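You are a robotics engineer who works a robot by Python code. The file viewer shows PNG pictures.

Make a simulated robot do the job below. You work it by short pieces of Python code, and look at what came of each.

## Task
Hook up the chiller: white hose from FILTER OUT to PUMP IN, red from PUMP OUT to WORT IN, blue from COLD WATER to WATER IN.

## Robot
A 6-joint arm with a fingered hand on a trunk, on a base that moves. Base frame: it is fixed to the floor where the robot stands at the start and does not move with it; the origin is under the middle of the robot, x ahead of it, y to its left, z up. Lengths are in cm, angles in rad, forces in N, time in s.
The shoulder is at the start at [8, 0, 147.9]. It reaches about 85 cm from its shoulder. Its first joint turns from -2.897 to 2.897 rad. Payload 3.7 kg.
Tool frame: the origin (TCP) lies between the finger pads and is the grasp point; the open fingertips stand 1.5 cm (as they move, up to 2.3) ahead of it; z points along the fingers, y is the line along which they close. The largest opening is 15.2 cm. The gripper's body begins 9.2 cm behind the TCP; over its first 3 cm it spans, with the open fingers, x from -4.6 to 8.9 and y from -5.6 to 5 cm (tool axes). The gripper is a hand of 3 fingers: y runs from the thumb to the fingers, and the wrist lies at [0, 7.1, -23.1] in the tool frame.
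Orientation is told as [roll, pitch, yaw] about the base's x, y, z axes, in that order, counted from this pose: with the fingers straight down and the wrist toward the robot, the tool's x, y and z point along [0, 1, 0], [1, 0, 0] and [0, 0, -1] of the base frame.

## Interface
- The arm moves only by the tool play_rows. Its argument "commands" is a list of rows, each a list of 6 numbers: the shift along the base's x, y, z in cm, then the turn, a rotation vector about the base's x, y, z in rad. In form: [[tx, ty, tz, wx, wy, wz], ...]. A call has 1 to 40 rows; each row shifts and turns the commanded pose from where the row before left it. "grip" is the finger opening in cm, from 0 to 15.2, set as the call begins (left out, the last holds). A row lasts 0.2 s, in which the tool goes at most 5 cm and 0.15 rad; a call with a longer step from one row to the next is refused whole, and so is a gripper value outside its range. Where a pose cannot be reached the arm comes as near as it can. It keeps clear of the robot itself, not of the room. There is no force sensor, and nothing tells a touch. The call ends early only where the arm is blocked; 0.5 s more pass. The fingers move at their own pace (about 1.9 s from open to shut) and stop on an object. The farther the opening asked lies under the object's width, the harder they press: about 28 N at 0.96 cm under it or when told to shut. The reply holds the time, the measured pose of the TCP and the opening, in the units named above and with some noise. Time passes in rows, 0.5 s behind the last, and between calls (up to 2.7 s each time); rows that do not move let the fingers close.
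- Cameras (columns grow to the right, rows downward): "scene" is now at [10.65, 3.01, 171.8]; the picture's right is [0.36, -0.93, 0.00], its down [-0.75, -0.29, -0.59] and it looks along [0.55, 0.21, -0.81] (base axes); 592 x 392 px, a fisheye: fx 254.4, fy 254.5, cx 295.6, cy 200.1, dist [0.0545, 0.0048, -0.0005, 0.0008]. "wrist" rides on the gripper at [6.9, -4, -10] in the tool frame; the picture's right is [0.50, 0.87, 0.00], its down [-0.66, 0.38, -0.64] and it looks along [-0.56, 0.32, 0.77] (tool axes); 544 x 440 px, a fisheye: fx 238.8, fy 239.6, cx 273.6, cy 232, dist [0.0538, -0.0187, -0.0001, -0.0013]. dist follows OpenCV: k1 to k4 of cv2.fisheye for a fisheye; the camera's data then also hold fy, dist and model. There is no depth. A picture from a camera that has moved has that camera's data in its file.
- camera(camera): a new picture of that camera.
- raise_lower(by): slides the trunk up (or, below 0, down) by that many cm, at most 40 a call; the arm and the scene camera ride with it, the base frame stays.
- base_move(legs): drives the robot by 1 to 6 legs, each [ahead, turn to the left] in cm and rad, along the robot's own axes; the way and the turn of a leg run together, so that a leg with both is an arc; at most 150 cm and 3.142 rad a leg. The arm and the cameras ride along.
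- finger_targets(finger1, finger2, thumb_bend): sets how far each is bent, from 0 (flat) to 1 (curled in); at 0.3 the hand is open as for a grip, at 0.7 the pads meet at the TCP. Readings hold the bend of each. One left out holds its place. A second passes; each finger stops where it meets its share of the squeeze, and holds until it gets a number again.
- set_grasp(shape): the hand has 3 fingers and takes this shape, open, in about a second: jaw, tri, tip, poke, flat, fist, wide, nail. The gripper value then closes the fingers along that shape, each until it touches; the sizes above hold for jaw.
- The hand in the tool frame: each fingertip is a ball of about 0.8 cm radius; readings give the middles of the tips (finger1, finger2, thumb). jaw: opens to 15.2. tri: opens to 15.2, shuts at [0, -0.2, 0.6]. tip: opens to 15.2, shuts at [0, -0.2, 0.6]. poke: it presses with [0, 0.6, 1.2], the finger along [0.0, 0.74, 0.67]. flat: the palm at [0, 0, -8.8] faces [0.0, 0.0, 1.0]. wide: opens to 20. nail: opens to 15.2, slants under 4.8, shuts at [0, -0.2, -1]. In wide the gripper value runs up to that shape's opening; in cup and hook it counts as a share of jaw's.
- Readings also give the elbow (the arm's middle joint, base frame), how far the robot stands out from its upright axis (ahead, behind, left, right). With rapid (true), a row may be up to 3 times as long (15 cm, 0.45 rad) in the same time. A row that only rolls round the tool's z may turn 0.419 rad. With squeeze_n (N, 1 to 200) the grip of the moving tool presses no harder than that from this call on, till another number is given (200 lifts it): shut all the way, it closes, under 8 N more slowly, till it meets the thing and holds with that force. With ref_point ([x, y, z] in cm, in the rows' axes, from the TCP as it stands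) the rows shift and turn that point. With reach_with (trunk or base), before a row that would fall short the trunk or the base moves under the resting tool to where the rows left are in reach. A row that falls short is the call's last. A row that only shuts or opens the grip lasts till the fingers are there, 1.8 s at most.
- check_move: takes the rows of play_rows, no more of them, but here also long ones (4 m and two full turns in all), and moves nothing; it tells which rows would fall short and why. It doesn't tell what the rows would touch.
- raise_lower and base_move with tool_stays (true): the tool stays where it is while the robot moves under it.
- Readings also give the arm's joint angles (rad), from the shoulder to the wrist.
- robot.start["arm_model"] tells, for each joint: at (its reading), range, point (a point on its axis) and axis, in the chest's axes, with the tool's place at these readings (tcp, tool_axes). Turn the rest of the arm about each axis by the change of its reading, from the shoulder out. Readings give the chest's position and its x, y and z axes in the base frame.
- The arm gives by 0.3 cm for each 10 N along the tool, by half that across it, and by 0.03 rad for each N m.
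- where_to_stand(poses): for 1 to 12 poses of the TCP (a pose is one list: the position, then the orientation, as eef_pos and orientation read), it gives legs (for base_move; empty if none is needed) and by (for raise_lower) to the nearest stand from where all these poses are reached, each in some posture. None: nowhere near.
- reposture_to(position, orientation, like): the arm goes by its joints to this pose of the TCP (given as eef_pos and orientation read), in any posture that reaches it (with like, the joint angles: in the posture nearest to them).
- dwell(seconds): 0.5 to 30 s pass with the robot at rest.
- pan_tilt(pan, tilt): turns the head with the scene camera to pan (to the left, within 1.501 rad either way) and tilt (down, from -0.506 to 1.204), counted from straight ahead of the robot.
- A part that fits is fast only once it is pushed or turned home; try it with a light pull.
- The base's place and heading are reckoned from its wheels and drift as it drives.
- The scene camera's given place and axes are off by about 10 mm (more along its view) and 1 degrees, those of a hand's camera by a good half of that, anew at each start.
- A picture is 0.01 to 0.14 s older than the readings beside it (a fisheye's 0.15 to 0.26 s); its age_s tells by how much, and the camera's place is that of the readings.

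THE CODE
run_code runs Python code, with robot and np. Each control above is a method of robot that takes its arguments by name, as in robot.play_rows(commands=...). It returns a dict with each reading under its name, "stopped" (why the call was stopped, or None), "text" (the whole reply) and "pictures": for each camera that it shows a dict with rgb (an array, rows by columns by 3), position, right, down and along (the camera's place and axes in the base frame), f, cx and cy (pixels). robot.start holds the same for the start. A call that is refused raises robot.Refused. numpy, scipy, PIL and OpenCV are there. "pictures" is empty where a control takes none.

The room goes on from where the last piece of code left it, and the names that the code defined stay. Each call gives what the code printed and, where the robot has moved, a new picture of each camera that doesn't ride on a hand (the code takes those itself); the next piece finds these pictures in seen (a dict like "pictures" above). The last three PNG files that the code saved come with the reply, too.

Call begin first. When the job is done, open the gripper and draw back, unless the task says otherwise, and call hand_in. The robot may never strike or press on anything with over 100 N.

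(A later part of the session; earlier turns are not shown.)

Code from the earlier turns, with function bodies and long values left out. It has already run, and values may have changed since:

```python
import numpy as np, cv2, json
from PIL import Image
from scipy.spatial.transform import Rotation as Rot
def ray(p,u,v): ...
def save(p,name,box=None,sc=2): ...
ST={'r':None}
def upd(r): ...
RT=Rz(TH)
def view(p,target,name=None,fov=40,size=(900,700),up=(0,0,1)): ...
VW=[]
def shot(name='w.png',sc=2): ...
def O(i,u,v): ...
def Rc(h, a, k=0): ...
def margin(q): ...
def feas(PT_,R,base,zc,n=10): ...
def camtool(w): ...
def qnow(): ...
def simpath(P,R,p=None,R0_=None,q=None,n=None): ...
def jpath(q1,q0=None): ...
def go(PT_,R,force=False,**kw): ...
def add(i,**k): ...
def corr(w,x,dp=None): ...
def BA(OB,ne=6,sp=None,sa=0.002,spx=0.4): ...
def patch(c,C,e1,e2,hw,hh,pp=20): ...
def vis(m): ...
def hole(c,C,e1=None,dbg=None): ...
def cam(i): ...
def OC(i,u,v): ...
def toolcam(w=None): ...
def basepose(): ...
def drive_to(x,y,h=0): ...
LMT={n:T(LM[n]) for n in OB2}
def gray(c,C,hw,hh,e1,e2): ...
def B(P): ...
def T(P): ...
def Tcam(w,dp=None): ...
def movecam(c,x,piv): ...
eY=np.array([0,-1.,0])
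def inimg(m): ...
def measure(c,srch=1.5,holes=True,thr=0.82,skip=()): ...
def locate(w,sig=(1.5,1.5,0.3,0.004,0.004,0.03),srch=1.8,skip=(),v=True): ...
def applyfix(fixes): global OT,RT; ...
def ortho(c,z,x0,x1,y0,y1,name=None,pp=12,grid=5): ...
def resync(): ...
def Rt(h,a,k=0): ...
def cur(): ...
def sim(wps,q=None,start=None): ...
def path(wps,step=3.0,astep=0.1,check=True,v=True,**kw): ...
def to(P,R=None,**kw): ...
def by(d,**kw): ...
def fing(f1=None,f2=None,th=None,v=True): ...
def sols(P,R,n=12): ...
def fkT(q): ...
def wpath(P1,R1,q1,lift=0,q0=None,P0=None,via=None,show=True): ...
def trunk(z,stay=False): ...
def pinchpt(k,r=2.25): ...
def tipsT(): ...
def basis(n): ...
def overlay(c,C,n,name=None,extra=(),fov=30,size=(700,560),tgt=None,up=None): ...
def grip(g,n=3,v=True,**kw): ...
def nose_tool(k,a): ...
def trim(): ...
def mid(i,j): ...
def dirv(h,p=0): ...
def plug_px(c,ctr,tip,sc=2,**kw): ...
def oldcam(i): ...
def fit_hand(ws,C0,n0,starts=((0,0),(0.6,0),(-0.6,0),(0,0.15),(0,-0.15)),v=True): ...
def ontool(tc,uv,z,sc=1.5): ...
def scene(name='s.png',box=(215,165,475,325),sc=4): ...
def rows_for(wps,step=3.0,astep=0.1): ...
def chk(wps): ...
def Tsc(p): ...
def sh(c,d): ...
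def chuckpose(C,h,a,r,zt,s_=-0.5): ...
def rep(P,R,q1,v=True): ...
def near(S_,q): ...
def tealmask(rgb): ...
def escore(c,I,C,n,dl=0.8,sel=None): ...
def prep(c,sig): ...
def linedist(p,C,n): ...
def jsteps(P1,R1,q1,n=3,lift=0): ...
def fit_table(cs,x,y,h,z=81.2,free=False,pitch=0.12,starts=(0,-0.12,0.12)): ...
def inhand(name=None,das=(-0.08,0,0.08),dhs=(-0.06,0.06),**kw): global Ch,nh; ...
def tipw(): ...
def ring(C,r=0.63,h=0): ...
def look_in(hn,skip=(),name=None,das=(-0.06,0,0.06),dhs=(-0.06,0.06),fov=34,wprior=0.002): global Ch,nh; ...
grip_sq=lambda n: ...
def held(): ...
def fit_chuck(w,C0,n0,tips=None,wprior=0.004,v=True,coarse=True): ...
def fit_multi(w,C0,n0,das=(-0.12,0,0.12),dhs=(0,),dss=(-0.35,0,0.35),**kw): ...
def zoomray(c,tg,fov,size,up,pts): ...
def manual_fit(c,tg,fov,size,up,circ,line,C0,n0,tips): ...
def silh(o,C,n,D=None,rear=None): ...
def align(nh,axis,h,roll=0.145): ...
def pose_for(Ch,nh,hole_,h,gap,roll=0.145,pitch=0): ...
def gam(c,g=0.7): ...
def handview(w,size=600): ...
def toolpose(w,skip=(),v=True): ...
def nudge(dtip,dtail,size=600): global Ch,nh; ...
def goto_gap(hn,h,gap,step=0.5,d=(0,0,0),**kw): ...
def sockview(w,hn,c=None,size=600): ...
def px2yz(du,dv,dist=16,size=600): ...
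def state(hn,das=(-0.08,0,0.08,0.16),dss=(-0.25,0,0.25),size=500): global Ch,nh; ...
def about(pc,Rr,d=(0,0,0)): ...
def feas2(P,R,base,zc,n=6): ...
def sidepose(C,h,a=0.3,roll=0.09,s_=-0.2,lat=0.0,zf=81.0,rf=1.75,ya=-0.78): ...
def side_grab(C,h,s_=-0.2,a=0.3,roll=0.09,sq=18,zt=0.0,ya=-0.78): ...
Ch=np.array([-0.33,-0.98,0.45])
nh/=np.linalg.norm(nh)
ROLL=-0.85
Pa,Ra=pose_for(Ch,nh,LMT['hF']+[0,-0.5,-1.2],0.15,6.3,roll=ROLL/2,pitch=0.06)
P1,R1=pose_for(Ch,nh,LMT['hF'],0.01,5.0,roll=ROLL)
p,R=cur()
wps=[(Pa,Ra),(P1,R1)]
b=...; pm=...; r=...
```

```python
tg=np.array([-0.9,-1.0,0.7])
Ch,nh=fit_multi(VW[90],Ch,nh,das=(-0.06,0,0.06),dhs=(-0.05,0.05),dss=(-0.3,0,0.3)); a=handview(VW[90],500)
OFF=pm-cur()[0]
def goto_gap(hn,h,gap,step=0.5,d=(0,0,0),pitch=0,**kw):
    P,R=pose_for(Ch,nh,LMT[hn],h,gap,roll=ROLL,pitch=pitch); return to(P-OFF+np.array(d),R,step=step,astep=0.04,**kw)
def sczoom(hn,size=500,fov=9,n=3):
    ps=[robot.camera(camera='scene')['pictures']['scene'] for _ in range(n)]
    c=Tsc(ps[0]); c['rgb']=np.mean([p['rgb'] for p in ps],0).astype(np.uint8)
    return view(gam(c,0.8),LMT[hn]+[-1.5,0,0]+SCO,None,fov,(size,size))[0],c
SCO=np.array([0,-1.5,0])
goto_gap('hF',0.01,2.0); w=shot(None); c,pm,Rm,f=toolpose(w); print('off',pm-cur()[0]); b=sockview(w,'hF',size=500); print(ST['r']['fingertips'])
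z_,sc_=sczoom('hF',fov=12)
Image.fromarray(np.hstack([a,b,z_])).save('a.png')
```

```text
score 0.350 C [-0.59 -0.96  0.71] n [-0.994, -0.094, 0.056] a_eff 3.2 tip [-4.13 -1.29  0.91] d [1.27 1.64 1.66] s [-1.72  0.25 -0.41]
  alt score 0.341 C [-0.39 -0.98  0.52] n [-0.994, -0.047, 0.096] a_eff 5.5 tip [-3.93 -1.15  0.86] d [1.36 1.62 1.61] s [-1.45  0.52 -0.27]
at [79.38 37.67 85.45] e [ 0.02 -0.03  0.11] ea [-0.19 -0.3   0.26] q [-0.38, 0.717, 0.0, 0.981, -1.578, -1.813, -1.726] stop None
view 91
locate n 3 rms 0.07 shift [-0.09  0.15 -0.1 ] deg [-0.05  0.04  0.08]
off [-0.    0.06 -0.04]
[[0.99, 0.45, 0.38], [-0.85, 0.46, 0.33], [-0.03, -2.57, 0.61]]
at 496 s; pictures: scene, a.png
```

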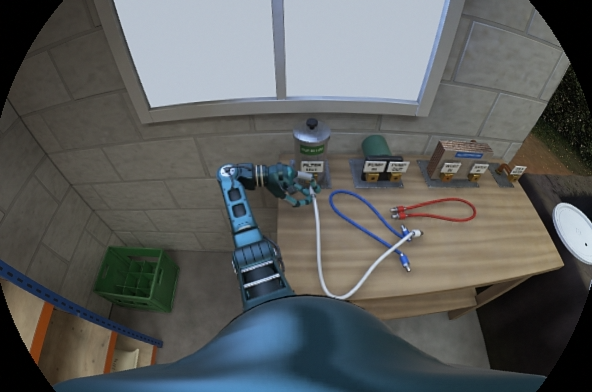

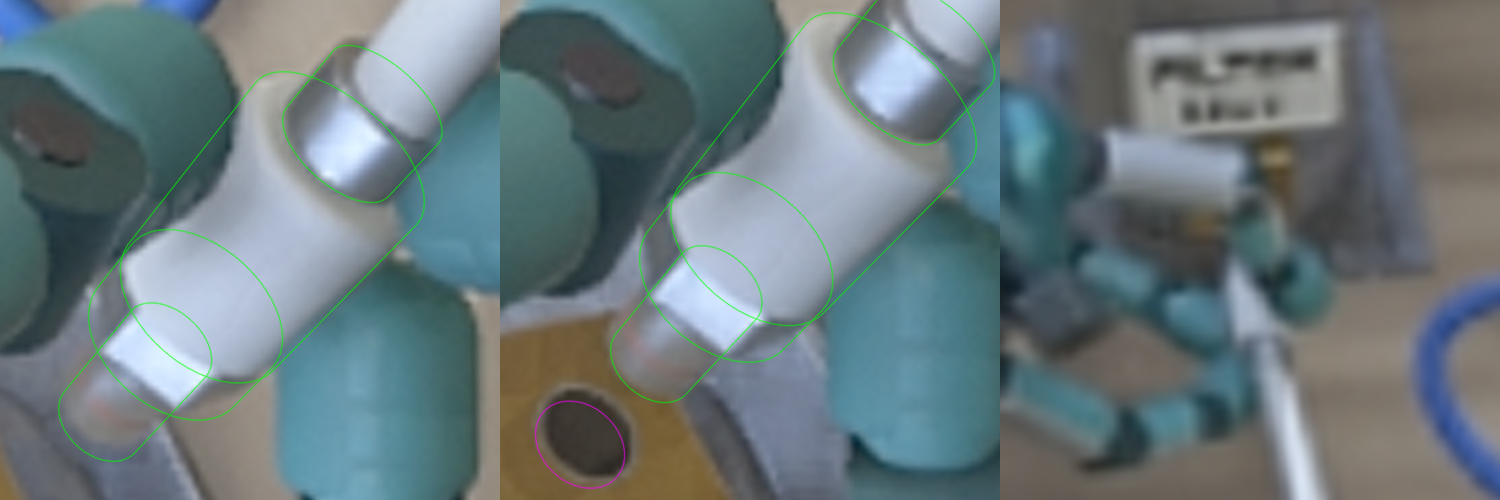

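```python
def cmdcam(w,off=None):
    p,R=cur(); p=p+(OFF if off is None else off); c=toolcam(w); c['position']=p+R@c['position']
    for k in('right','down','along'): c[k]=R@c[k]
    return c
def holefix(w,hn):
    global OFF
    c=cmdcam(w); uv,dia,m=hole(c,LMT[hn],eY); d=ray(c,*uv); X=c['position']+d*(LMT[hn][0]-c['position'][0])/d[0]
    print('hole dia %.2f seen at'%dia,X-LMT[hn]); 
    if 1.1<dia<1.4 and np.linalg.norm(X-LMT[hn])<0.6: OFF=OFF-(X-LMT[hn])
    print('OFF',OFF)
OFF=(OFF+2*(pm-cur()[0]))/3; holefix(VW[91],'hF')
Ch,nh=fit_multi(VW[91],Ch,nh,das=(-0.06,0,0.06),dhs=(-0.05,0.05),dss=(-0.3,0,0.3))
def goto_tip(hn,gap,step=0.4,d=(0,0,0),**kw):
    p,R=cur(); return to(LMT[hn]+[-gap,0,0]+np.array(d)-R@(Ch+3.56*nh)-OFF,R,step=step,**kw)
print('dir',cur()[1]@nh)
goto_tip('hF',0.5); w=shot(None); a=sockview(w,'hF'); print(ST['r']['fingertips'])
Image.fromarray(a).save('a.png')
```

```text
hole dia 1.27 seen at [ 0.   -0.07 -0.08]
OFF [-0.06  0.14  0.04]
score 0.379 C [-0.67 -0.96  0.82] n [-0.995, -0.099, -0.011] a_eff -0.7 tip [-4.21 -1.31  0.78] d [1.32 1.51 1.68] s [-1.79  0.04 -0.47]
  alt score 0.376 C [-0.57 -1.    0.69] n [-0.993, -0.12, 0.004] a_eff 0.3 tip [-4.11 -1.43  0.71] d [1.29 1.53 1.62] s [-1.73  0.1  -0.35]
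dir [1.   0.06 0.05]
at [80.88 37.7  85.18] e [0.2  0.14 0.04] ea [-0.09 -0.21  0.17] q [-0.37, 0.775, 0.0, 0.866, -1.562, -1.801, -1.665] stop None
view 92
[[0.76, 0.42, 0.27], [-0.85, 0.46, 0.33], [-0.05, -2.55, 0.65]]
at 501 s; pictures: scene, a.png
```

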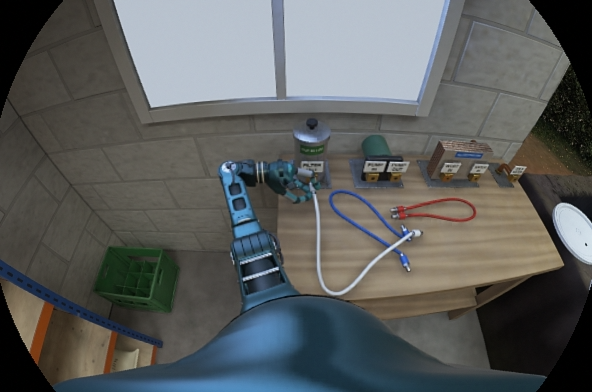

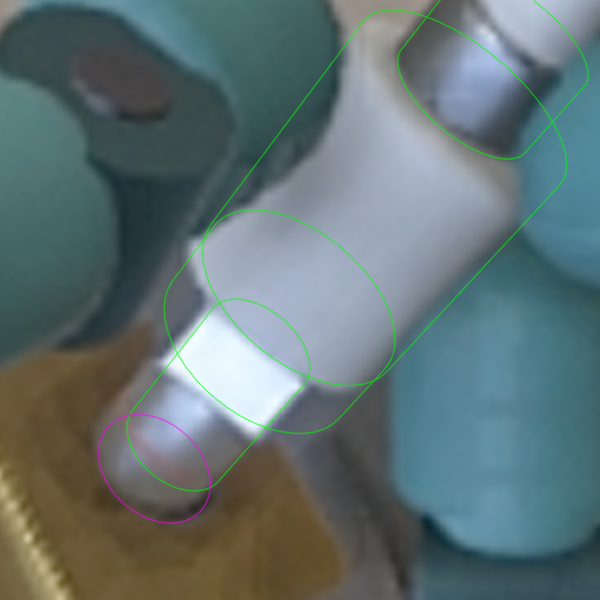

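```python
import inspect
im=state('hF')
w=VW[-1]
im2=sockview(w,'hF')
from PIL import Image
def side(*ims,name='o.png'):
    ims=[i if isinstance(i,Image.Image) else Image.fromarray(np.asarray(i)) for i in ims]
    W=sum(i.width for i in ims); H=max(i.height for i in ims); o=Image.new('RGB',(W,H)); x=0
    for i in ims: o.paste(i,(x,0)); x+=i.width
    o.save(name)
side(im,im2)
save(w,'w.png',sc=2)
print(held())
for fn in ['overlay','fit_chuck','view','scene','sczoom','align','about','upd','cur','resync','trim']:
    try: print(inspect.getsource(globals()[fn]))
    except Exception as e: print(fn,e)
```

```text
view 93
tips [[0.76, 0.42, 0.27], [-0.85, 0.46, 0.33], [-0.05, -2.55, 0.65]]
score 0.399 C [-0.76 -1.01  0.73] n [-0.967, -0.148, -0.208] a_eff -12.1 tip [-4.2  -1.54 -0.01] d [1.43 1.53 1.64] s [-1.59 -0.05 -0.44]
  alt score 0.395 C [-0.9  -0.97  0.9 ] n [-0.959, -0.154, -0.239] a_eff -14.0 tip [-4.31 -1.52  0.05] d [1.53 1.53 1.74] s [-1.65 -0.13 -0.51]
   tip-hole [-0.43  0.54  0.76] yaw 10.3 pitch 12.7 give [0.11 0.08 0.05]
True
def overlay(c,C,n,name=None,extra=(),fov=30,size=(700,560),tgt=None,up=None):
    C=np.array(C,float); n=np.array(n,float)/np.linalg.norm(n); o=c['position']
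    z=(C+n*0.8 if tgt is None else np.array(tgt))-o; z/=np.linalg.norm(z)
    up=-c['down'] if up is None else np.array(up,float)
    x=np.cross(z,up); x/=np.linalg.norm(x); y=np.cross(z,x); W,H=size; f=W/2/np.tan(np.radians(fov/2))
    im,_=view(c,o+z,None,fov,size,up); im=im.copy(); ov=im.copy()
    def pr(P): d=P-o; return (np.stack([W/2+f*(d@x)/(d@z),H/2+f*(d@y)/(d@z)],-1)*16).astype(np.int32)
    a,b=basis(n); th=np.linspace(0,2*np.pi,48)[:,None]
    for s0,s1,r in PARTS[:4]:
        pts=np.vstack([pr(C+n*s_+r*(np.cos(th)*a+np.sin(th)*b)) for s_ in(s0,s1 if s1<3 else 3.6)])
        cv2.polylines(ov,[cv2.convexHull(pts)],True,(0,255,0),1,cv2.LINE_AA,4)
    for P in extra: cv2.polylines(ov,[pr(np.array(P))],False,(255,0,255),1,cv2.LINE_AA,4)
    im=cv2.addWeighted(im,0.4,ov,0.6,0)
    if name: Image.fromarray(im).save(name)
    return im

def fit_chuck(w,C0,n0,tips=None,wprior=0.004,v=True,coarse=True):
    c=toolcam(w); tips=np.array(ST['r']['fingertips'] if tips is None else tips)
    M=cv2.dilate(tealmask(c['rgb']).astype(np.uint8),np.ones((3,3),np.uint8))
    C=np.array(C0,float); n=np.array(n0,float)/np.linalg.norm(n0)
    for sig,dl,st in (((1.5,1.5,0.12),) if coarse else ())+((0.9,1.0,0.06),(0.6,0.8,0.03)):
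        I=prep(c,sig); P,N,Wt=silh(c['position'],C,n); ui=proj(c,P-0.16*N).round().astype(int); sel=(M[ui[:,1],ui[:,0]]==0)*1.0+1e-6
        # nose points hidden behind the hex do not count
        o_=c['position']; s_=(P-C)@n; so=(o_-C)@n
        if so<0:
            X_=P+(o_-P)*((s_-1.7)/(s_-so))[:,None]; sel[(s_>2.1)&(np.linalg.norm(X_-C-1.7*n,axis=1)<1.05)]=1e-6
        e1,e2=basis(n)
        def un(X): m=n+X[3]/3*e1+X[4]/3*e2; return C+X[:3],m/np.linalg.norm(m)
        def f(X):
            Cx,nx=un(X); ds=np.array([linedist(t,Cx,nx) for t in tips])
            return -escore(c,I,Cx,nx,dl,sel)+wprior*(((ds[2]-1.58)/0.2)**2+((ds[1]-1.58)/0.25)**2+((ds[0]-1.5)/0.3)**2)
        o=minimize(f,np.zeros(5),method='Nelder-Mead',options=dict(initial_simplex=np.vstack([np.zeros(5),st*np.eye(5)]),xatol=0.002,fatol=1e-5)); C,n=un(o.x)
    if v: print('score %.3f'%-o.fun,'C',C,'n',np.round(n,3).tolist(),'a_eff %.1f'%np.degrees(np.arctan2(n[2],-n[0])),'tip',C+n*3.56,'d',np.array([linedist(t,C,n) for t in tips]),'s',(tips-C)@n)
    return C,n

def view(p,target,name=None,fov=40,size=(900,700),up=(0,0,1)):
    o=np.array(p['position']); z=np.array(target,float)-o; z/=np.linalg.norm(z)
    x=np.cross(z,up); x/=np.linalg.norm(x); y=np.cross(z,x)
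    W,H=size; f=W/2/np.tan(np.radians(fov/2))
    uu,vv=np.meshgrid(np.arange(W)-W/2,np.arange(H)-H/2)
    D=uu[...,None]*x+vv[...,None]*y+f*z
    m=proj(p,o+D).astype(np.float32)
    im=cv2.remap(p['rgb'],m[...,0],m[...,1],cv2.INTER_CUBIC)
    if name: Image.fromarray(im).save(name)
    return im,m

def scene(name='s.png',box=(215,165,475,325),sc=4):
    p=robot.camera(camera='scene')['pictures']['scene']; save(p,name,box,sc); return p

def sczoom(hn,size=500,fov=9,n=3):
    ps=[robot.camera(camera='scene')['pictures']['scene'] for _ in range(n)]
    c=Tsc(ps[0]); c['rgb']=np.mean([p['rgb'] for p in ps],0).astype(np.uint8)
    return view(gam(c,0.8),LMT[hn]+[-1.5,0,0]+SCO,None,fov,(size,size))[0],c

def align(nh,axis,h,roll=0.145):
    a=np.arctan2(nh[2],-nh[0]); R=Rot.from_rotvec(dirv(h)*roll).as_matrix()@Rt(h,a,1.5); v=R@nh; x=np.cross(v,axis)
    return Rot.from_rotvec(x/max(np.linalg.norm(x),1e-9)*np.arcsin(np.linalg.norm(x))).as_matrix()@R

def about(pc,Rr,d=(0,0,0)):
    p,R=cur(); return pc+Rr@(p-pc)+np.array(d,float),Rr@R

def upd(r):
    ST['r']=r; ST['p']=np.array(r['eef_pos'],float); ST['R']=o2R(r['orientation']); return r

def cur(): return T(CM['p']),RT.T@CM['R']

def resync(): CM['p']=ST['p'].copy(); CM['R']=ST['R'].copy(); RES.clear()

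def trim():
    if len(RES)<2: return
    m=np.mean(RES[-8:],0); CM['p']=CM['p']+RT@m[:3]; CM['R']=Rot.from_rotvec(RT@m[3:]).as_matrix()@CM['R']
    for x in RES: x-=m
at 502 s; pictures: scene, o.png, w.png
```

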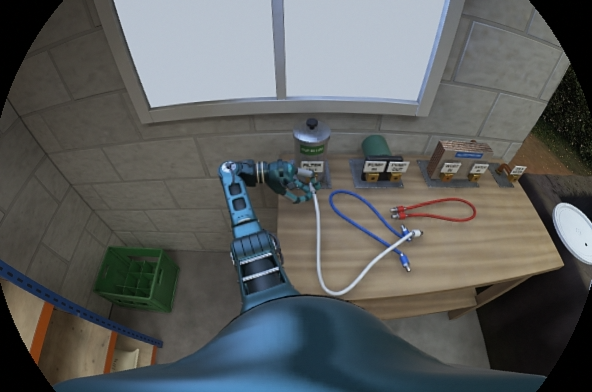

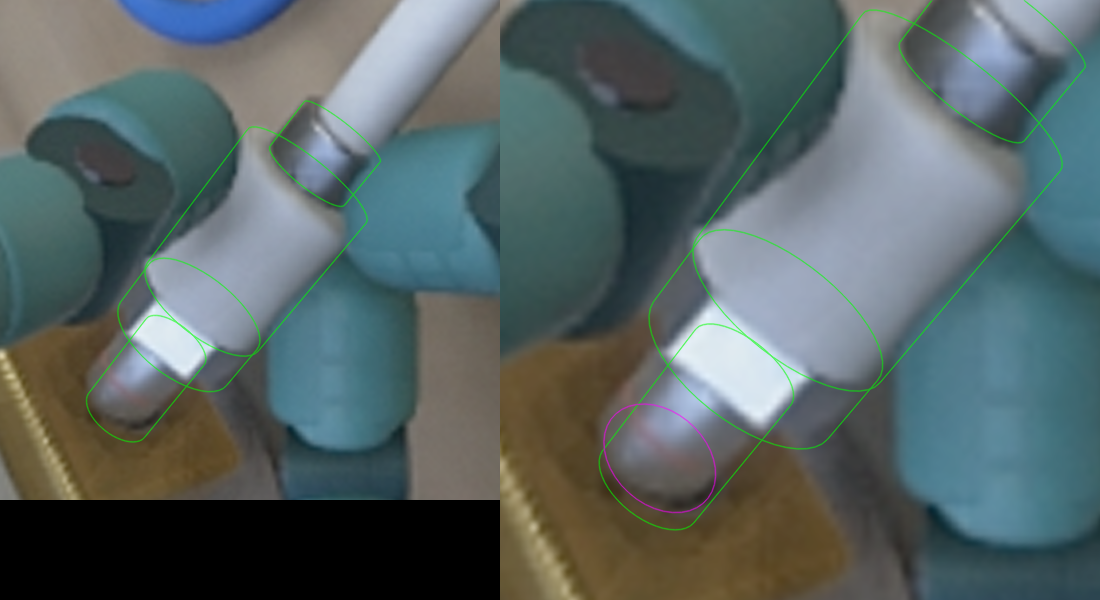

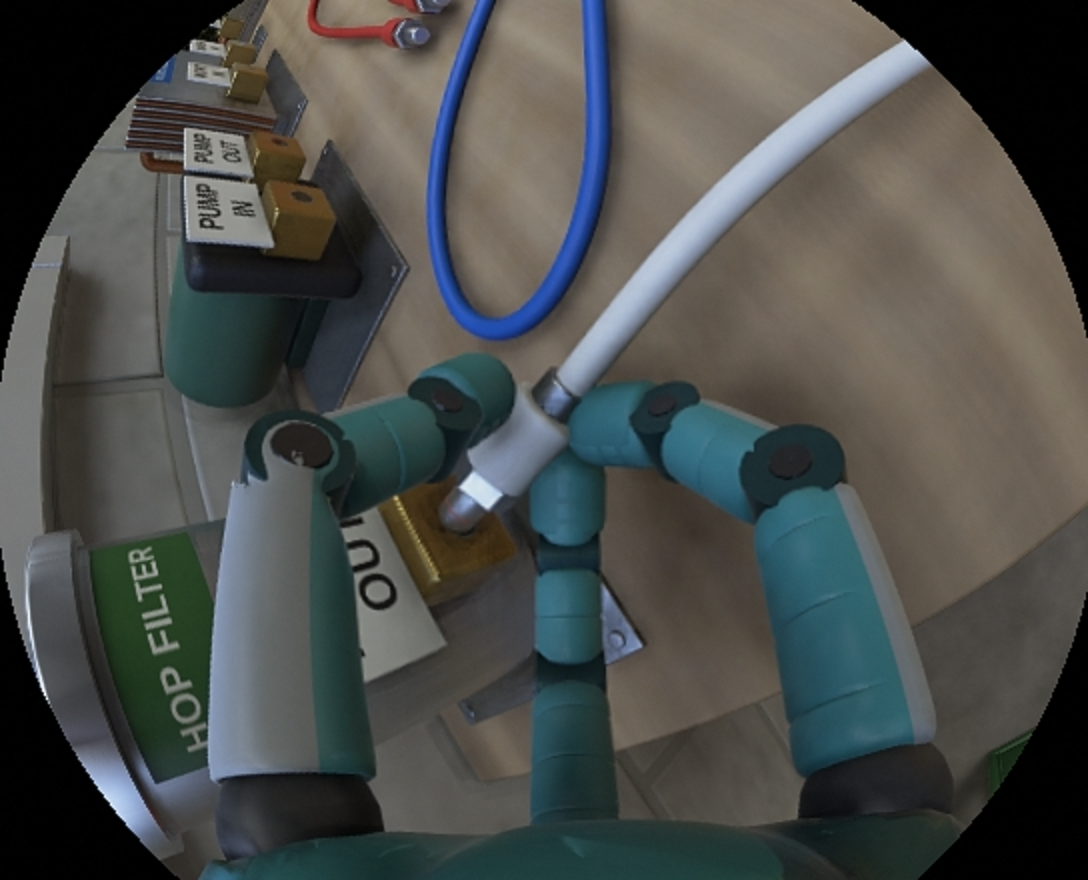

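```python
print(SCO)
im,c=sczoom('hF',size=700,fov=16,n=6)
p=T(ST['p'])+OFF; R=RT.T@ST['R']
c2=dict(c); c2['position']=c['position']-SCO
a=overlay(gam(c2,0.8),p+R@Ch,R@nh,fov=16,size=(700,700),tgt=LMT['hF']+[-1.5,0,0],up=(0,0,1),extra=[ring(LMT['hF'])])
C0=np.array([-0.67,-0.96,0.82]); n0=np.array([-0.995,-0.099,-0.011])
b=overlay(gam(c2,0.8),p+R@C0,R@n0,fov=16,size=(700,700),tgt=LMT['hF']+[-1.5,0,0],up=(0,0,1),extra=[ring(LMT['hF'])])
side(im,a,b)
print(c['position'],Tcam(VW[-1])['position'])
```

```text
[ 0.  -1.5  0. ]
[ 32.37  41.31 143.06] [74.08 41.23 95.12]
at 502 s; pictures: none, as the robot has not moved
```

```python
import os; print(os.getcwd(), os.listdir('.')[:40])
side(im,a,b,name='o2.png')
```

```text
/workdir/runs/start0 ['now.json', '.link', 'w2.png', '.new', 'a.png', '.mark', 'c.png', 's.png', 'w.png', '.shown', 'printed.txt', 'w0.png', 'pics', 'w3.png', 'o.png', 'w1.png', 'b.png']
at 502 s; pictures: none, as the robot has not moved
```

View /workdir/runs/start0/o2.png

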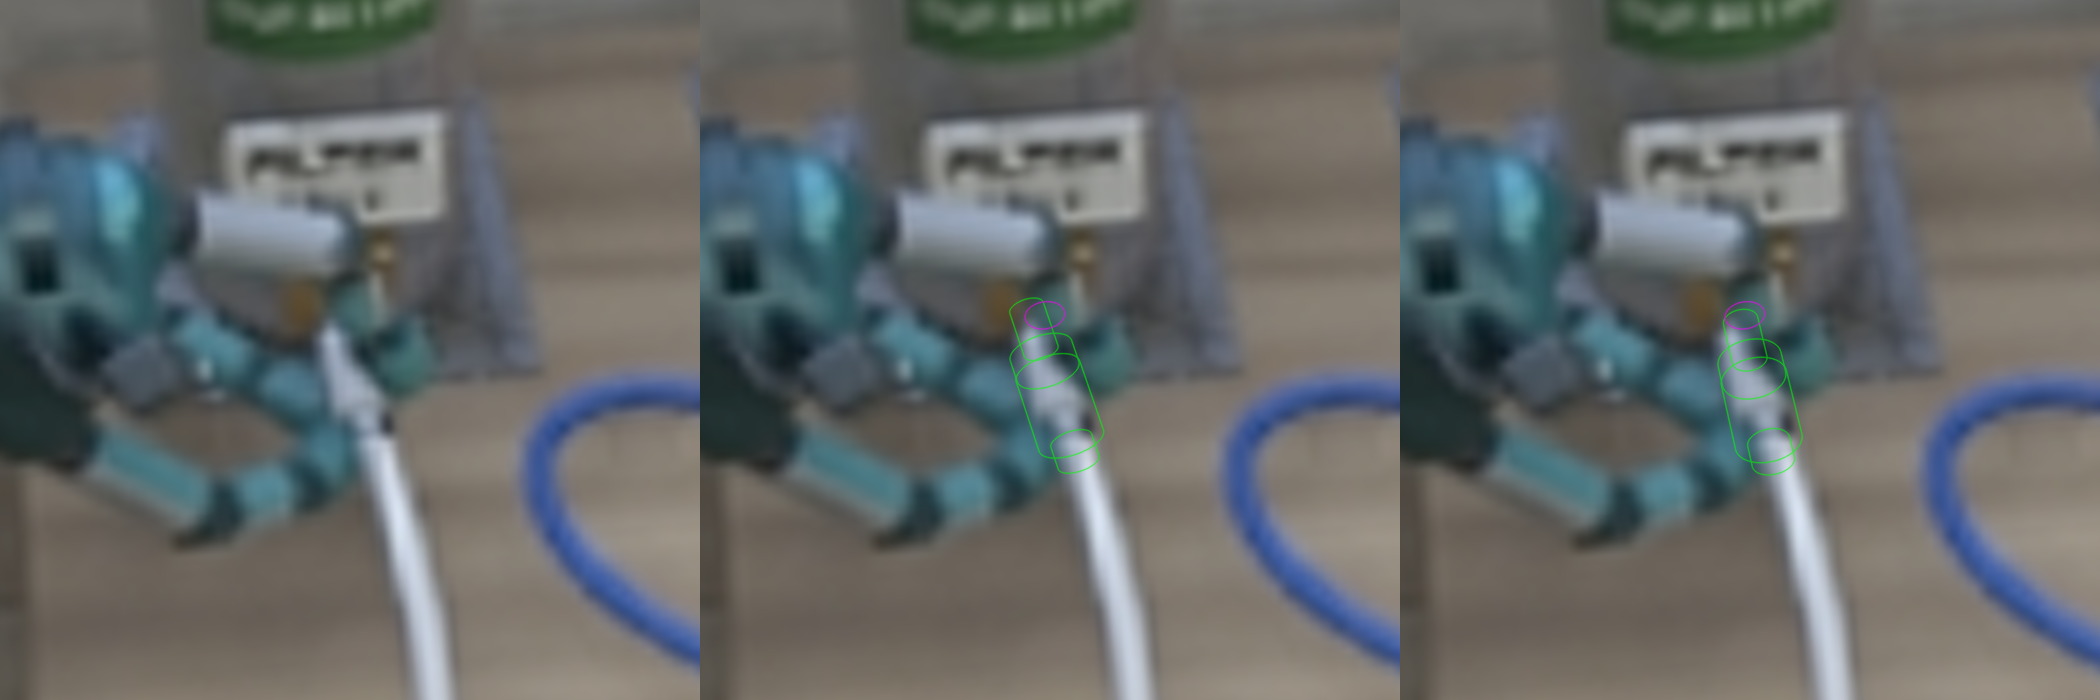

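```python
robot.dwell(seconds=3)
w=shot(None)
ims=[overlay(gam(toolcam(VW[k])),Ch,nh,fov=24,size=(450,450),tgt=tg) for k in (91,92,93,94)]
side(*ims[:2],name='a.png'); side(*ims[2:],name='b.png')
for k in (92,94): fit_multi(VW[k],Ch,nh,das=(-0.1,0,0.1),dss=(-0.25,0,0.25))
```

```text
view 94
score 0.399 C [-0.79 -1.01  0.77] n [-0.967, -0.144, -0.211] a_eff -12.3 tip [-4.23 -1.52  0.02] d [1.46 1.53 1.65] s [-1.6  -0.06 -0.46]
  alt score 0.398 C [-0.68 -1.04  0.65] n [-0.968, -0.146, -0.204] a_eff -11.9 tip [-4.12 -1.56 -0.08] d [1.42 1.54 1.59] s [-1.53  0.01 -0.39]
score 0.408 C [-0.75 -1.    0.75] n [-0.966, -0.146, -0.214] a_eff -12.5 tip [-4.19 -1.52 -0.01] d [1.45 1.52 1.65] s [-1.56 -0.03 -0.43]
at 505 s; pictures: scene, a.png, b.png
```

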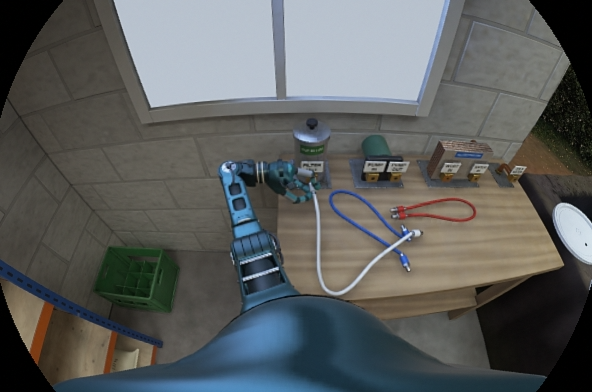

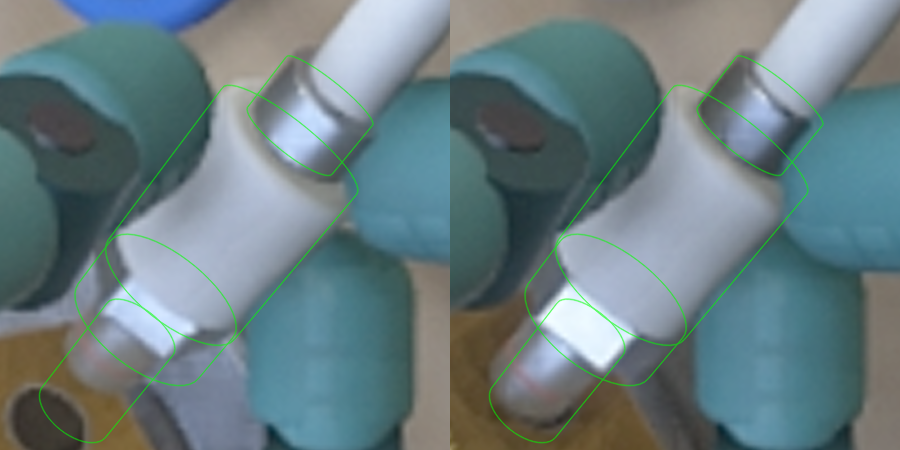

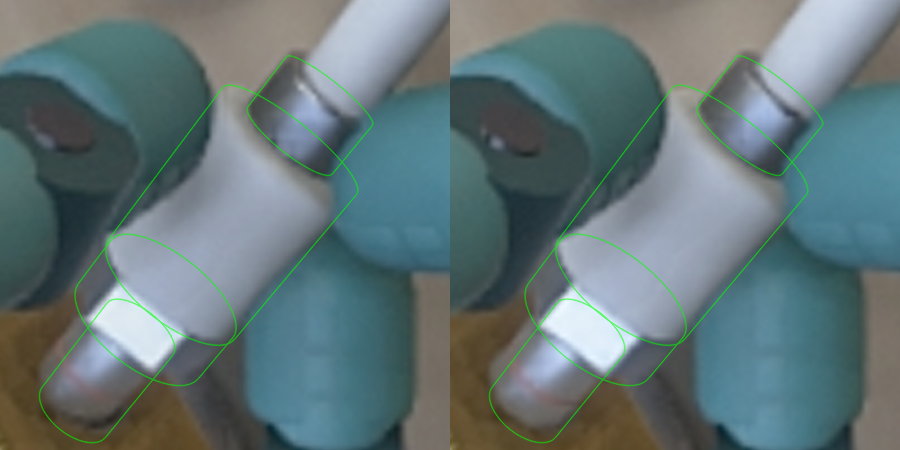

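```python
grip(0,3,squeeze_n=23)
p,R=cur(); tip=p+R@(Ch+3.56*nh); nw=R@nh
ax=np.cross(nw,dirv(0.01)); ang=np.arcsin(np.linalg.norm(ax)); ax/=np.linalg.norm(ax); print(np.degrees(ang),ax)
P1,R1=about(tip,Rot.from_rotvec(ax*ang*0.8).as_matrix(),d=(-0.1,-0.25,-0.35))
print(sim([(P1,R1)]))
to(P1,R1,step=0.3,astep=0.02)
im=state('hF'); side(im,sockview(VW[-1],'hF',size=500)); print(held())
```

```text
bend [0.71, 0.71, 0.61] tips [[0.74, 0.43, 0.34], [-0.85, 0.46, 0.33], [-0.05, -2.49, 0.6]] 2.32
15.587072802924773 [-0.01  0.81 -0.59]
(array([-0.35,  1.08,  0.  ,  0.24, -1.44, -1.89, -1.49]), {'maxstep': 0.25, 'err': 0.73, 'margin': 0.12})
Traceback (most recent call last):
  File "code110", line 6, in <module>
    to(P1,R1,step=0.3,astep=0.02)
    ~~^^^^^^^^^^^^^^^^^^^^^^^^^^^
  File "code22", line 31, in to
    def to(P,R=None,**kw): return path([(np.array(P,float),cur()[1] if R is None else R)],**kw)
                                  ~~~~^^^^^^^^^^^^^^^^^^^^^^^^^^^^^^^^^^^^^^^^^^^^^^^^^^^^^^^^^
  File "code22", line 19, in path
    if i['err']>0.1 or i['maxstep']>0.6: raise Exception('path bad %s %s'%(q,i))
                                         ^^^^^^^^^^^^^^^^^^^^^^^^^^^^^^^^^^^^^^^
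Exception: path bad [-0.35  1.08  0.    0.24 -1.44 -1.89 -1.49] {'maxstep': 0.25, 'err': 0.73, 'margin': 0.12}
at 506 s; pictures: scene
```

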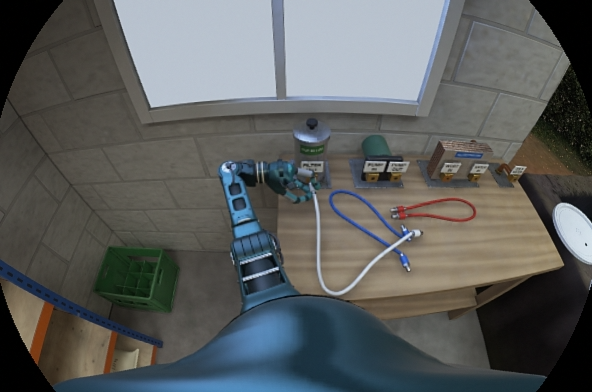

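```python
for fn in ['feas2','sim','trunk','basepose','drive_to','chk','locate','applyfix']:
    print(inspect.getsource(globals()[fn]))
print(ST['r']['text'])
print(basepose())
```

```text
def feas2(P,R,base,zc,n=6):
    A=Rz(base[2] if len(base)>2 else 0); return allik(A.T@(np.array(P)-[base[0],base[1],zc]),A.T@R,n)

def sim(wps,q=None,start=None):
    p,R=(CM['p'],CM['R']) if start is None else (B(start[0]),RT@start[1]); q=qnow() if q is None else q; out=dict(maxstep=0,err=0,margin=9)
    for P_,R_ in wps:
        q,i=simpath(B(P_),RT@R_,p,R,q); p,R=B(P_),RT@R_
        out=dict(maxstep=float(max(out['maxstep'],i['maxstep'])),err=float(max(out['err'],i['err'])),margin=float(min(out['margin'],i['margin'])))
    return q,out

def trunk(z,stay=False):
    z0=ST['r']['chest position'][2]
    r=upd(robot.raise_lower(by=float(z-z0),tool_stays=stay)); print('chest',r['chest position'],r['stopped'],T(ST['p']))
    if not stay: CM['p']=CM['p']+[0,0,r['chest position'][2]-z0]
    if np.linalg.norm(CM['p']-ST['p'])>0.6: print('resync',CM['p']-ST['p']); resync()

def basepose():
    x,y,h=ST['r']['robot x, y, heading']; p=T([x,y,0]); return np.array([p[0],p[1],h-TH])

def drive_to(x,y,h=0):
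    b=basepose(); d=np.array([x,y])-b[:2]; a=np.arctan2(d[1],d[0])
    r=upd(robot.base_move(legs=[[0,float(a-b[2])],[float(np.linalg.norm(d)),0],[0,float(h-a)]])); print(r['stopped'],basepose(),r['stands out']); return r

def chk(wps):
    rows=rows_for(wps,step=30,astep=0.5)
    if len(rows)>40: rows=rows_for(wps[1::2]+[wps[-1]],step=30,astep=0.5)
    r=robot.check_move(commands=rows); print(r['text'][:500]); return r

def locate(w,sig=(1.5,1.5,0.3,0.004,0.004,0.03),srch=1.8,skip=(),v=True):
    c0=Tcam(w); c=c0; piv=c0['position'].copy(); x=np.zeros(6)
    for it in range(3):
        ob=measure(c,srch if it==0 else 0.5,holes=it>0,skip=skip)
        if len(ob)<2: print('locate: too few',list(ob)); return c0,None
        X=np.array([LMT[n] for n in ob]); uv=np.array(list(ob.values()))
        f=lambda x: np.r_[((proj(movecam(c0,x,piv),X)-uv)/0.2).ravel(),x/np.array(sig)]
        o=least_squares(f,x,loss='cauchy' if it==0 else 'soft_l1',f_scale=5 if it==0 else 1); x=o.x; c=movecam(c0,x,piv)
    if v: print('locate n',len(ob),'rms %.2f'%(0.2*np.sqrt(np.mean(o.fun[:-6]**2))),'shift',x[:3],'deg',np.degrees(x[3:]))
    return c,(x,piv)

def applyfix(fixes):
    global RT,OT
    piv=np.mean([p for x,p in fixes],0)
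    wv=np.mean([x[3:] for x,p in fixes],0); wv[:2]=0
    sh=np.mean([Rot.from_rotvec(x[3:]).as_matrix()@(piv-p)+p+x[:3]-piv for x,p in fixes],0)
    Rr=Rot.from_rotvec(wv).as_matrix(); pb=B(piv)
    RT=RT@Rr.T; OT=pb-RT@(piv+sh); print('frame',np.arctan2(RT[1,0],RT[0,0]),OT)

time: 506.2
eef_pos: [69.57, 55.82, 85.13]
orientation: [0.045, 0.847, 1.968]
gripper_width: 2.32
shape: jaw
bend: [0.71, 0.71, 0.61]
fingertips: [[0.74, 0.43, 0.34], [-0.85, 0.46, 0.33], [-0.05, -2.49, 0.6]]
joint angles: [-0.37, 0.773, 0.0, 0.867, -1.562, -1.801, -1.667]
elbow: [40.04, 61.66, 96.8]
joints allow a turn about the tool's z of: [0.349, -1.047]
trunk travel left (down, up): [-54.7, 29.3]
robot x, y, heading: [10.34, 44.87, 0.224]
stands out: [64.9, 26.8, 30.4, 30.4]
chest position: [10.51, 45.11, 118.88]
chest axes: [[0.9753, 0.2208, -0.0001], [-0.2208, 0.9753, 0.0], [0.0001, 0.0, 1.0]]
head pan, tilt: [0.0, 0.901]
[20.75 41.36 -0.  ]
at 506 s; pictures: none, as the robot has not moved
```

```python
b=basepose()
p,R=cur(); tip=p+R@(Ch+3.56*nh)
Pf,Rf=about(tip,Rot.from_rotvec(ax*ang*1.3).as_matrix(),d=(2.3,-0.5,-0.7))
for dx in (0,2):
  for zc in (119,116,113,110,107):
    print(dx,zc,[np.round(near(feas2(P_,R_,b+[dx,0,0],zc),qnow()),2) if len(feas2(P_,R_,b+[dx,0,0],zc)) else None for P_,R_ in ((p,R),(Pf,Rf))])
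print(robot.start['arm_model'])
```

```text
0 119 [array([-0.35,  0.79,  0.  ,  0.83, -1.55, -1.81, -1.65]), None]
0 116 [array([-0.35,  0.78,  0.  ,  0.96, -1.58, -1.81, -1.77]), None]
0 113 [array([-0.35,  0.79,  0.  ,  1.05, -1.61, -1.8 , -1.87]), None]
0 110 [array([-0.35,  0.81,  0.  ,  1.12, -1.63, -1.8 , -1.97]), None]
0 107 [array([-0.35,  0.84,  0.  ,  1.18, -1.65, -1.79, -2.06]), None]
2 119 [array([-0.37,  0.7 ,  0.  ,  1.  , -1.58, -1.82, -1.73]), None]
2 116 [array([-0.37,  0.71,  0.  ,  1.11, -1.6 , -1.82, -1.85]), None]
2 113 [array([-0.37,  0.72,  0.  ,  1.19, -1.63, -1.81, -1.95]), None]
2 110 [array([-0.37,  0.75,  0.  ,  1.25, -1.65, -1.81, -2.04]), None]
2 107 [array([-0.37,  0.78,  0.  ,  1.3 , -1.67, -1.8 , -2.13]), None]
{'at': [-1.2617, 0.41225, 0.0, 1.43414, 0.73007, -1.97851, 1.51704], 'range': [[-2.86234, 2.86234], [-1.15192, 2.16421], [0.0, 0.0], [0.03491, 2.56563], [-2.86234, 2.86234], [-2.00713, 0.95993], [-3.00197, 3.00197]], 'point': [[8.0, -0.02, 9.83], [8.0, -0.02, 0.01], [9.25, 3.89, -9.38], [13.14, 16.07, -29.86], [15.88, 24.65, -30.95], [21.09, 40.97, -26.11], [16.59, 40.97, -31.47]], 'axis': [[0.0, 0.0001, -1.0], [0.9526, -0.3041, -0.0001], [0.0, 0.0, 0.0], [0.9526, -0.3041, -0.0001], [0.2927, 0.9166, 0.2722], [0.765, -0.0537, -0.6418], [-0.6427, 0.0001, -0.7661]], 'slides': [False, False, False, False, False, False, False], 'tcp': [14.02, 40.97, -49.17], 'tool_axes': [[0.0, 1.0, 0.0001], [1.0, 0.0, 0.0001], [0.0001, 0.0001, -1.0]]}
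at 506 s; pictures: none, as the robot has not moved
```

```python
def rotn(a): return Rot.from_rotvec(np.array(a,float)).as_matrix()
def show(S): return np.round(near(S,qnow()),2) if len(S) else None
for k in (1.0,1.5):
  Pf,Rf=about(tip,rotn(ax*ang*k),d=(2.2,-0.5,-0.7))
  for dx,dy in ((0,0),(2,0),(0,5),(2,5),(0,10),(2,10),(2,16)):
    for zc in (119,112):
      print(k,dx,dy,zc,show(feas2(p,R,b+[dx,dy,0],zc)),show(feas2(Pf,Rf,b+[dx,dy,0],zc)))
```

```text
1.0 0 0 119 [-0.35  0.79  0.    0.83 -1.55 -1.81 -1.65] None
1.0 0 0 112 [-0.35  0.8   0.    1.07 -1.62 -1.8  -1.91] None
1.0 2 0 119 [-0.37  0.7   0.    1.   -1.58 -1.82 -1.73] None
1.0 2 0 112 [-0.37  0.73  0.    1.21 -1.64 -1.81 -1.98] None
1.0 0 5 119 [-0.26  0.72  0.    0.97 -1.56 -1.72 -1.72] None
1.0 0 5 112 [-0.26  0.74  0.    1.18 -1.6  -1.71 -1.96] None
1.0 2 5 119 [-0.27  0.64  0.    1.12 -1.57 -1.73 -1.79] None
1.0 2 5 112 [-0.27  0.68  0.    1.31 -1.61 -1.72 -2.02] [-0.24  1.02  0.    0.62 -1.56 -1.86 -1.88]
1.0 0 10 119 [-0.17  0.67  0.    1.06 -1.55 -1.62 -1.76] None
1.0 0 10 112 [-0.17  0.71  0.    1.25 -1.56 -1.62 -2.  ] [-0.15  1.14  0.    0.34 -1.52 -1.76 -1.73]
1.0 2 10 119 [-0.17  0.6   0.    1.19 -1.56 -1.63 -1.83] None
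1.0 2 10 112 [-0.17  0.65  0.    1.38 -1.57 -1.63 -2.05] [-0.15  0.95  0.    0.75 -1.57 -1.77 -1.95]
1.0 2 16 119 [-0.05  0.58  0.    1.24 -1.53 -1.51 -1.85] [-0.04  1.01  0.    0.36 -1.52 -1.66 -1.62]
1.0 2 16 112 [-0.05  0.63  0.    1.41 -1.52 -1.52 -2.08] [-0.04  0.92  0.    0.82 -1.56 -1.67 -1.99]
1.5 0 0 119 [-0.35  0.79  0.    0.83 -1.55 -1.81 -1.65] None
1.5 0 0 112 [-0.35  0.8   0.    1.07 -1.62 -1.8  -1.91] None
1.5 2 0 119 [-0.37  0.7   0.    1.   -1.58 -1.82 -1.73] None
1.5 2 0 112 [-0.37  0.73  0.    1.21 -1.64 -1.81 -1.98] None
1.5 0 5 119 [-0.26  0.72  0.    0.97 -1.56 -1.72 -1.72] None
1.5 0 5 112 [-0.26  0.74  0.    1.18 -1.6  -1.71 -1.96] None
1.5 2 5 119 [-0.27  0.64  0.    1.12 -1.57 -1.73 -1.79] None
1.5 2 5 112 [-0.27  0.68  0.    1.31 -1.61 -1.72 -2.02] None
1.5 0 10 119 [-0.17  0.67  0.    1.06 -1.55 -1.62 -1.76] None
1.5 0 10 112 [-0.17  0.71  0.    1.25 -1.56 -1.62 -2.  ] None
1.5 2 10 119 [-0.17  0.6   0.    1.19 -1.56 -1.63 -1.83] None
1.5 2 10 112 [-0.17  0.65  0.    1.38 -1.57 -1.63 -2.05] None
1.5 2 16 119 [-0.05  0.58  0.    1.24 -1.53 -1.51 -1.85] None
1.5 2 16 112 [-0.05  0.63  0.    1.41 -1.52 -1.52 -2.08] None
at 506 s; pictures: none, as the robot has not moved
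```

```python
for zc in (119,112,108,104):
  for k in (0.3,0.5,0.7,0.85,1.0):
    Pf,Rf=about(tip,rotn(ax*ang*k),d=(1.0,-0.5,-0.7))
    print(zc,k,show(feas2(Pf,Rf,b,zc)))
```

```text
119 0.3 [-0.33  0.97  0.    0.42 -1.49 -1.83 -1.48]
119 0.5 None
119 0.7 None
119 0.85 None
119 1.0 None
112 0.3 [-0.33  0.91  0.    0.84 -1.59 -1.84 -1.84]
112 0.5 [-0.33  0.97  0.    0.71 -1.57 -1.87 -1.82]
112 0.7 [-0.32  1.06  0.    0.53 -1.54 -1.89 -1.76]
112 0.85 None
112 1.0 None
108 0.3 [-0.33  0.93  0.    0.95 -1.62 -1.83 -1.98]
108 0.5 [-0.33  0.98  0.    0.84 -1.61 -1.86 -1.96]
108 0.7 [-0.32  1.04  0.    0.71 -1.6  -1.89 -1.93]
108 0.85 [-0.32  1.11  0.    0.57 -1.57 -1.92 -1.89]
108 1.0 [-0.32  1.24  0.    0.28 -1.52 -1.93 -1.75]
104 0.3 [-0.33  0.96  0.    1.02 -1.65 -1.83 -2.09]
104 0.5 [-0.33  1.01  0.    0.92 -1.65 -1.86 -2.08]
104 0.7 [-0.32  1.07  0.    0.8  -1.64 -1.89 -2.06]
104 0.85 [-0.32  1.12  0.    0.69 -1.62 -1.91 -2.04]
104 1.0 [-0.32  1.18  0.    0.55 -1.6  -1.94 -1.99]
at 506 s; pictures: none, as the robot has not moved
```

```python
trunk(110,stay=True); print(T(ST['r']['elbow']))
im=state('hF'); assert held()
p,R=cur(); tip=p+R@(Ch+3.56*nh); nw=R@nh
ax=np.cross(nw,dirv(0.01)); ang=np.arcsin(np.linalg.norm(ax)); ax/=np.linalg.norm(ax); print(np.degrees(ang),ax)
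P1,R1=about(tip,rotn(ax*min(ang,np.radians(11))),d=(-0.1,-0.2,-0.3))
print(sim([(P1,R1)]))
to(P1,R1,step=0.3,astep=0.02)
im2=state('hF'); side(im,im2,sockview(VW[-1],'hF',size=500)); print(held())
```

```text
chest [10.5, 45.06, 109.79] None [80.7  37.6  85.25]
[54.47 50.82 88.89]
view 95
tips [[0.74, 0.43, 0.34], [-0.88, 0.49, 0.14], [-0.02, -2.37, 0.57]]
score 0.405 C [-0.78 -0.98  0.75] n [-0.966, -0.144, -0.214] a_eff -12.5 tip [-4.22 -1.49 -0.01] d [1.4  1.59 1.51] s [-1.59  0.01 -0.5 ]
  alt score 0.402 C [-0.94 -0.92  0.91] n [-0.951, -0.159, -0.265] a_eff -15.6 tip [-4.32 -1.48 -0.04] d [1.48 1.6  1.66] s [-1.66 -0.07 -0.55]
   tip-hole [-0.43  0.51  0.74] yaw 10.3 pitch 12.6 give [0.1  0.05 0.07]
15.868601285894286 [-0.01  0.79 -0.61]
(array([-0.35,  0.98,  0.  ,  0.8 , -1.61, -1.91, -1.96]), {'maxstep': 0.13, 'err': 0.0, 'margin': 0.1})
at [80.63 37.84 85.66] e [ 0.07 -0.02  0.16] ea [-0.12  0.16  0.13] q [-0.351, 0.981, 0.0, 0.792, -1.609, -1.906, -1.962] stop None
view 96
tips [[0.74, 0.43, 0.34], [-0.88, 0.52, 0.35], [-0.02, -2.37, 0.57]]
score 0.421 C [-0.9  -1.01  0.75] n [-0.862, -0.246, -0.442] a_eff -27.2 tip [-3.97 -1.89 -0.82] d [1.56 1.57 1.59] s [-1.59 -0.22 -0.35]
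   tip-hole [-0.65  0.66  1.38] yaw 10.1 pitch 18.1 give [0.05 0.04 0.16]
True
at 513 s; pictures: scene, o.png
```

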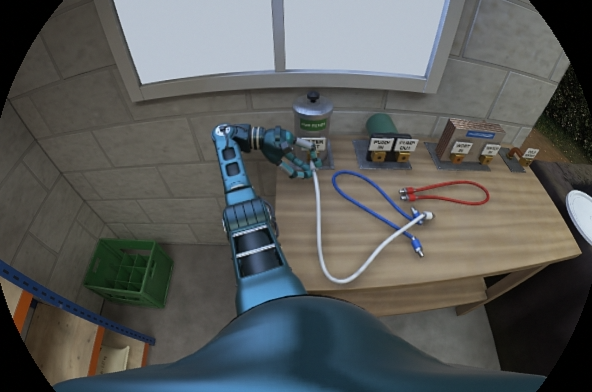

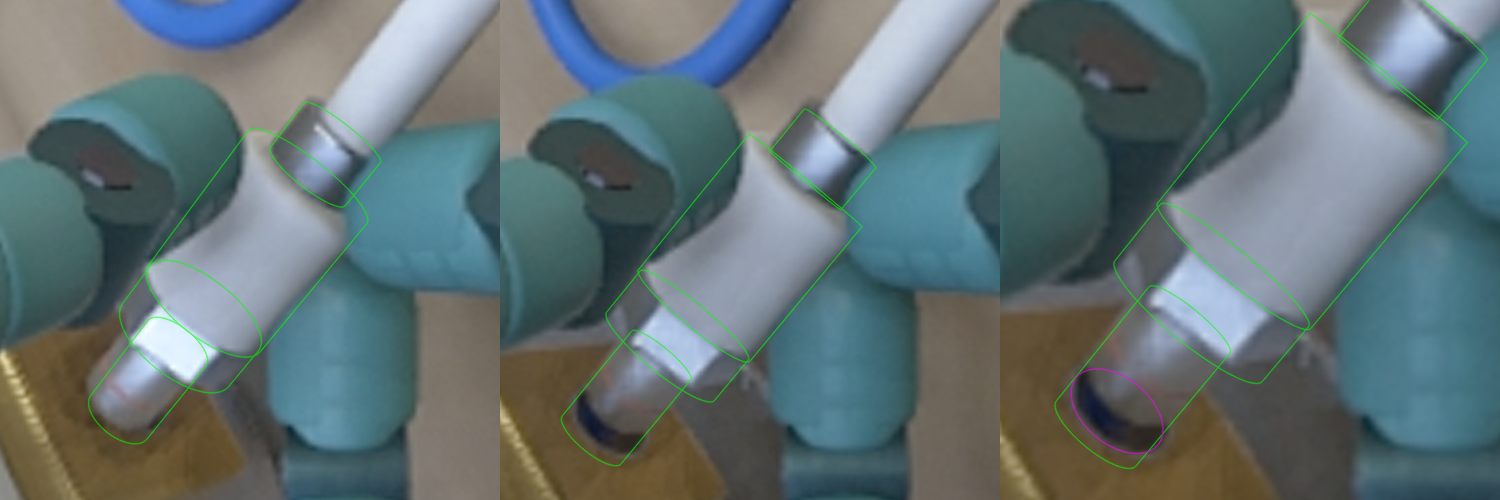

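```python
p,R=cur(); C=p+R@Ch; print(C)
wps=[]
R0=R; R1=Rt(0.17,-0.05,1.5)
rv=Rot.from_matrix(R1@R0.T).as_rotvec(); print(np.degrees(rv))
for t,Ct in ((0.15,C+[-1.5,0,-0.8]),(0.4,C+[-3.2,-0.2,-2.0]),(0.7,[77,36.8,82.7]),(1.0,[76,36.7,82.0])):
    Rk=rotn(rv*t)@R0; wps.append((np.array(Ct)-Rk@Ch,Rk))
    tp=wps[-1][0]+np.array(ST['r']['fingertips'])@Rk.T; print(tp[:,2])
print(sim(wps))
for k in range(1,5):
    q,_=sim(wps[:k]); print(q, 'elbow z',109.8-34.3*np.cos(q[1]+0.103))
```

```text
[81.5  36.63 85.58]
[48.17 -3.25  3.58]
[84.44 84.09 85.94]
[83.49 83.2  84.51]
[82.92 82.71 83.3 ]
[82.49 82.4  82.22]
(array([-0.09,  0.76,  0.  ,  1.57, -0.86, -2.01, -2.25]), {'maxstep': 0.14, 'err': 5.01, 'margin': 0.0})
[-0.34  0.89  0.    1.05 -1.53 -1.92 -2.09] elbow z 91.17149567912676
[-0.29  0.83  0.    1.32 -1.38 -1.97 -2.22] elbow z 89.26443200100647
[-0.21  0.79  0.    1.51 -1.15 -2.01 -2.28] elbow z 88.15860889910331
[-0.09  0.76  0.    1.57 -0.86 -2.01 -2.25] elbow z 87.5228001707012
at 513 s; pictures: none, as the robot has not moved
```

```python
b=basepose()
for zc in (118,122,126):
    print(zc,[show(feas2(P_,R_,b,zc)) for P_,R_ in wps])
```

```text
118 [array([-0.32,  0.86,  0.  ,  0.8 , -1.43, -1.9 , -1.8 ]), array([-0.27,  0.74,  0.  ,  1.16, -1.28, -1.91, -1.97]), array([-0.19,  0.68,  0.  ,  1.41, -1.06, -1.97, -2.08]), None]
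122 [array([-0.32,  0.9 ,  0.  ,  0.57, -1.37, -1.86, -1.6 ]), array([-0.27,  0.72,  0.  ,  1.05, -1.24, -1.87, -1.84]), array([-0.19,  0.64,  0.  ,  1.33, -1.02, -1.91, -1.97]), array([-0.08,  0.59,  0.  ,  1.51, -0.76, -1.95, -2.03])]
126 [None, array([-0.27,  0.72,  0.  ,  0.9 , -1.2 , -1.82, -1.69]), array([-0.19,  0.61,  0.  ,  1.23, -0.99, -1.84, -1.85]), array([-0.08,  0.55,  0.  ,  1.42, -0.73, -1.85, -1.94])]
at 513 s; pictures: none, as the robot has not moved
```

```python
path(wps[:2],step=0.6,astep=0.04); print(held(),ST['r']['fingertips'])
trunk(124,stay=True); print(held(),ST['r']['fingertips'])
path(wps[2:],step=0.6,astep=0.05); print(held(),ST['r']['fingertips'])
w=shot('w.png',2)
Ch,nh=fit_multi(w,Ch,nh,das=(-0.3,-0.15,0,0.15,0.3),dss=(-0.25,0,0.25))
overlay(gam(toolcam(w)),Ch,nh,'o.png',fov=30,size=(500,500),tgt=tg)
p,R=cur(); print(p+R@Ch,R@nh)
```

```text
at [77.31 37.51 84.12] e [-0.02 -0.09  0.23] ea [-32.84  13.82  97.73] q [-0.291, 0.833, 0.0, 1.312, -1.381, -1.967, -2.225] stop None
True [[0.69, 0.39, 0.26], [-0.85, 0.58, 0.25], [0.02, -2.59, 0.59]]
chest [10.4, 45.01, 123.8] None [77.21 37.54 83.98]
True [[0.77, 0.37, 0.32], [-0.92, 0.45, 0.31], [0.02, -2.32, 0.61]]
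at [75.05 37.45 82.94] e [ 0.07 -0.11  0.14] ea [-35.8  -36.02  90.51] q [-0.096, 0.572, 0.0, 1.475, -0.756, -1.908, -1.997] stop None
True [[0.68, 0.46, 0.36], [-0.84, 0.49, 0.23], [0.02, -2.32, 0.61]]
view 97
score 0.359 C [-0.71 -1.08  0.6 ] n [-0.966, -0.166, -0.197] a_eff -11.5 tip [-4.15 -1.67 -0.1 ] d [1.4  1.62 1.35] s [-1.55 -0.07 -0.5 ]
  alt score 0.357 C [-0.83 -1.02  0.72] n [-0.961, -0.181, -0.207] a_eff -12.2 tip [-4.25 -1.67 -0.01] d [1.38 1.58 1.45] s [-1.65 -0.16 -0.56]
[75.83 36.6  82.16] [0.99 0.   0.15]
at 522 s; pictures: scene, w.png, o.png
```

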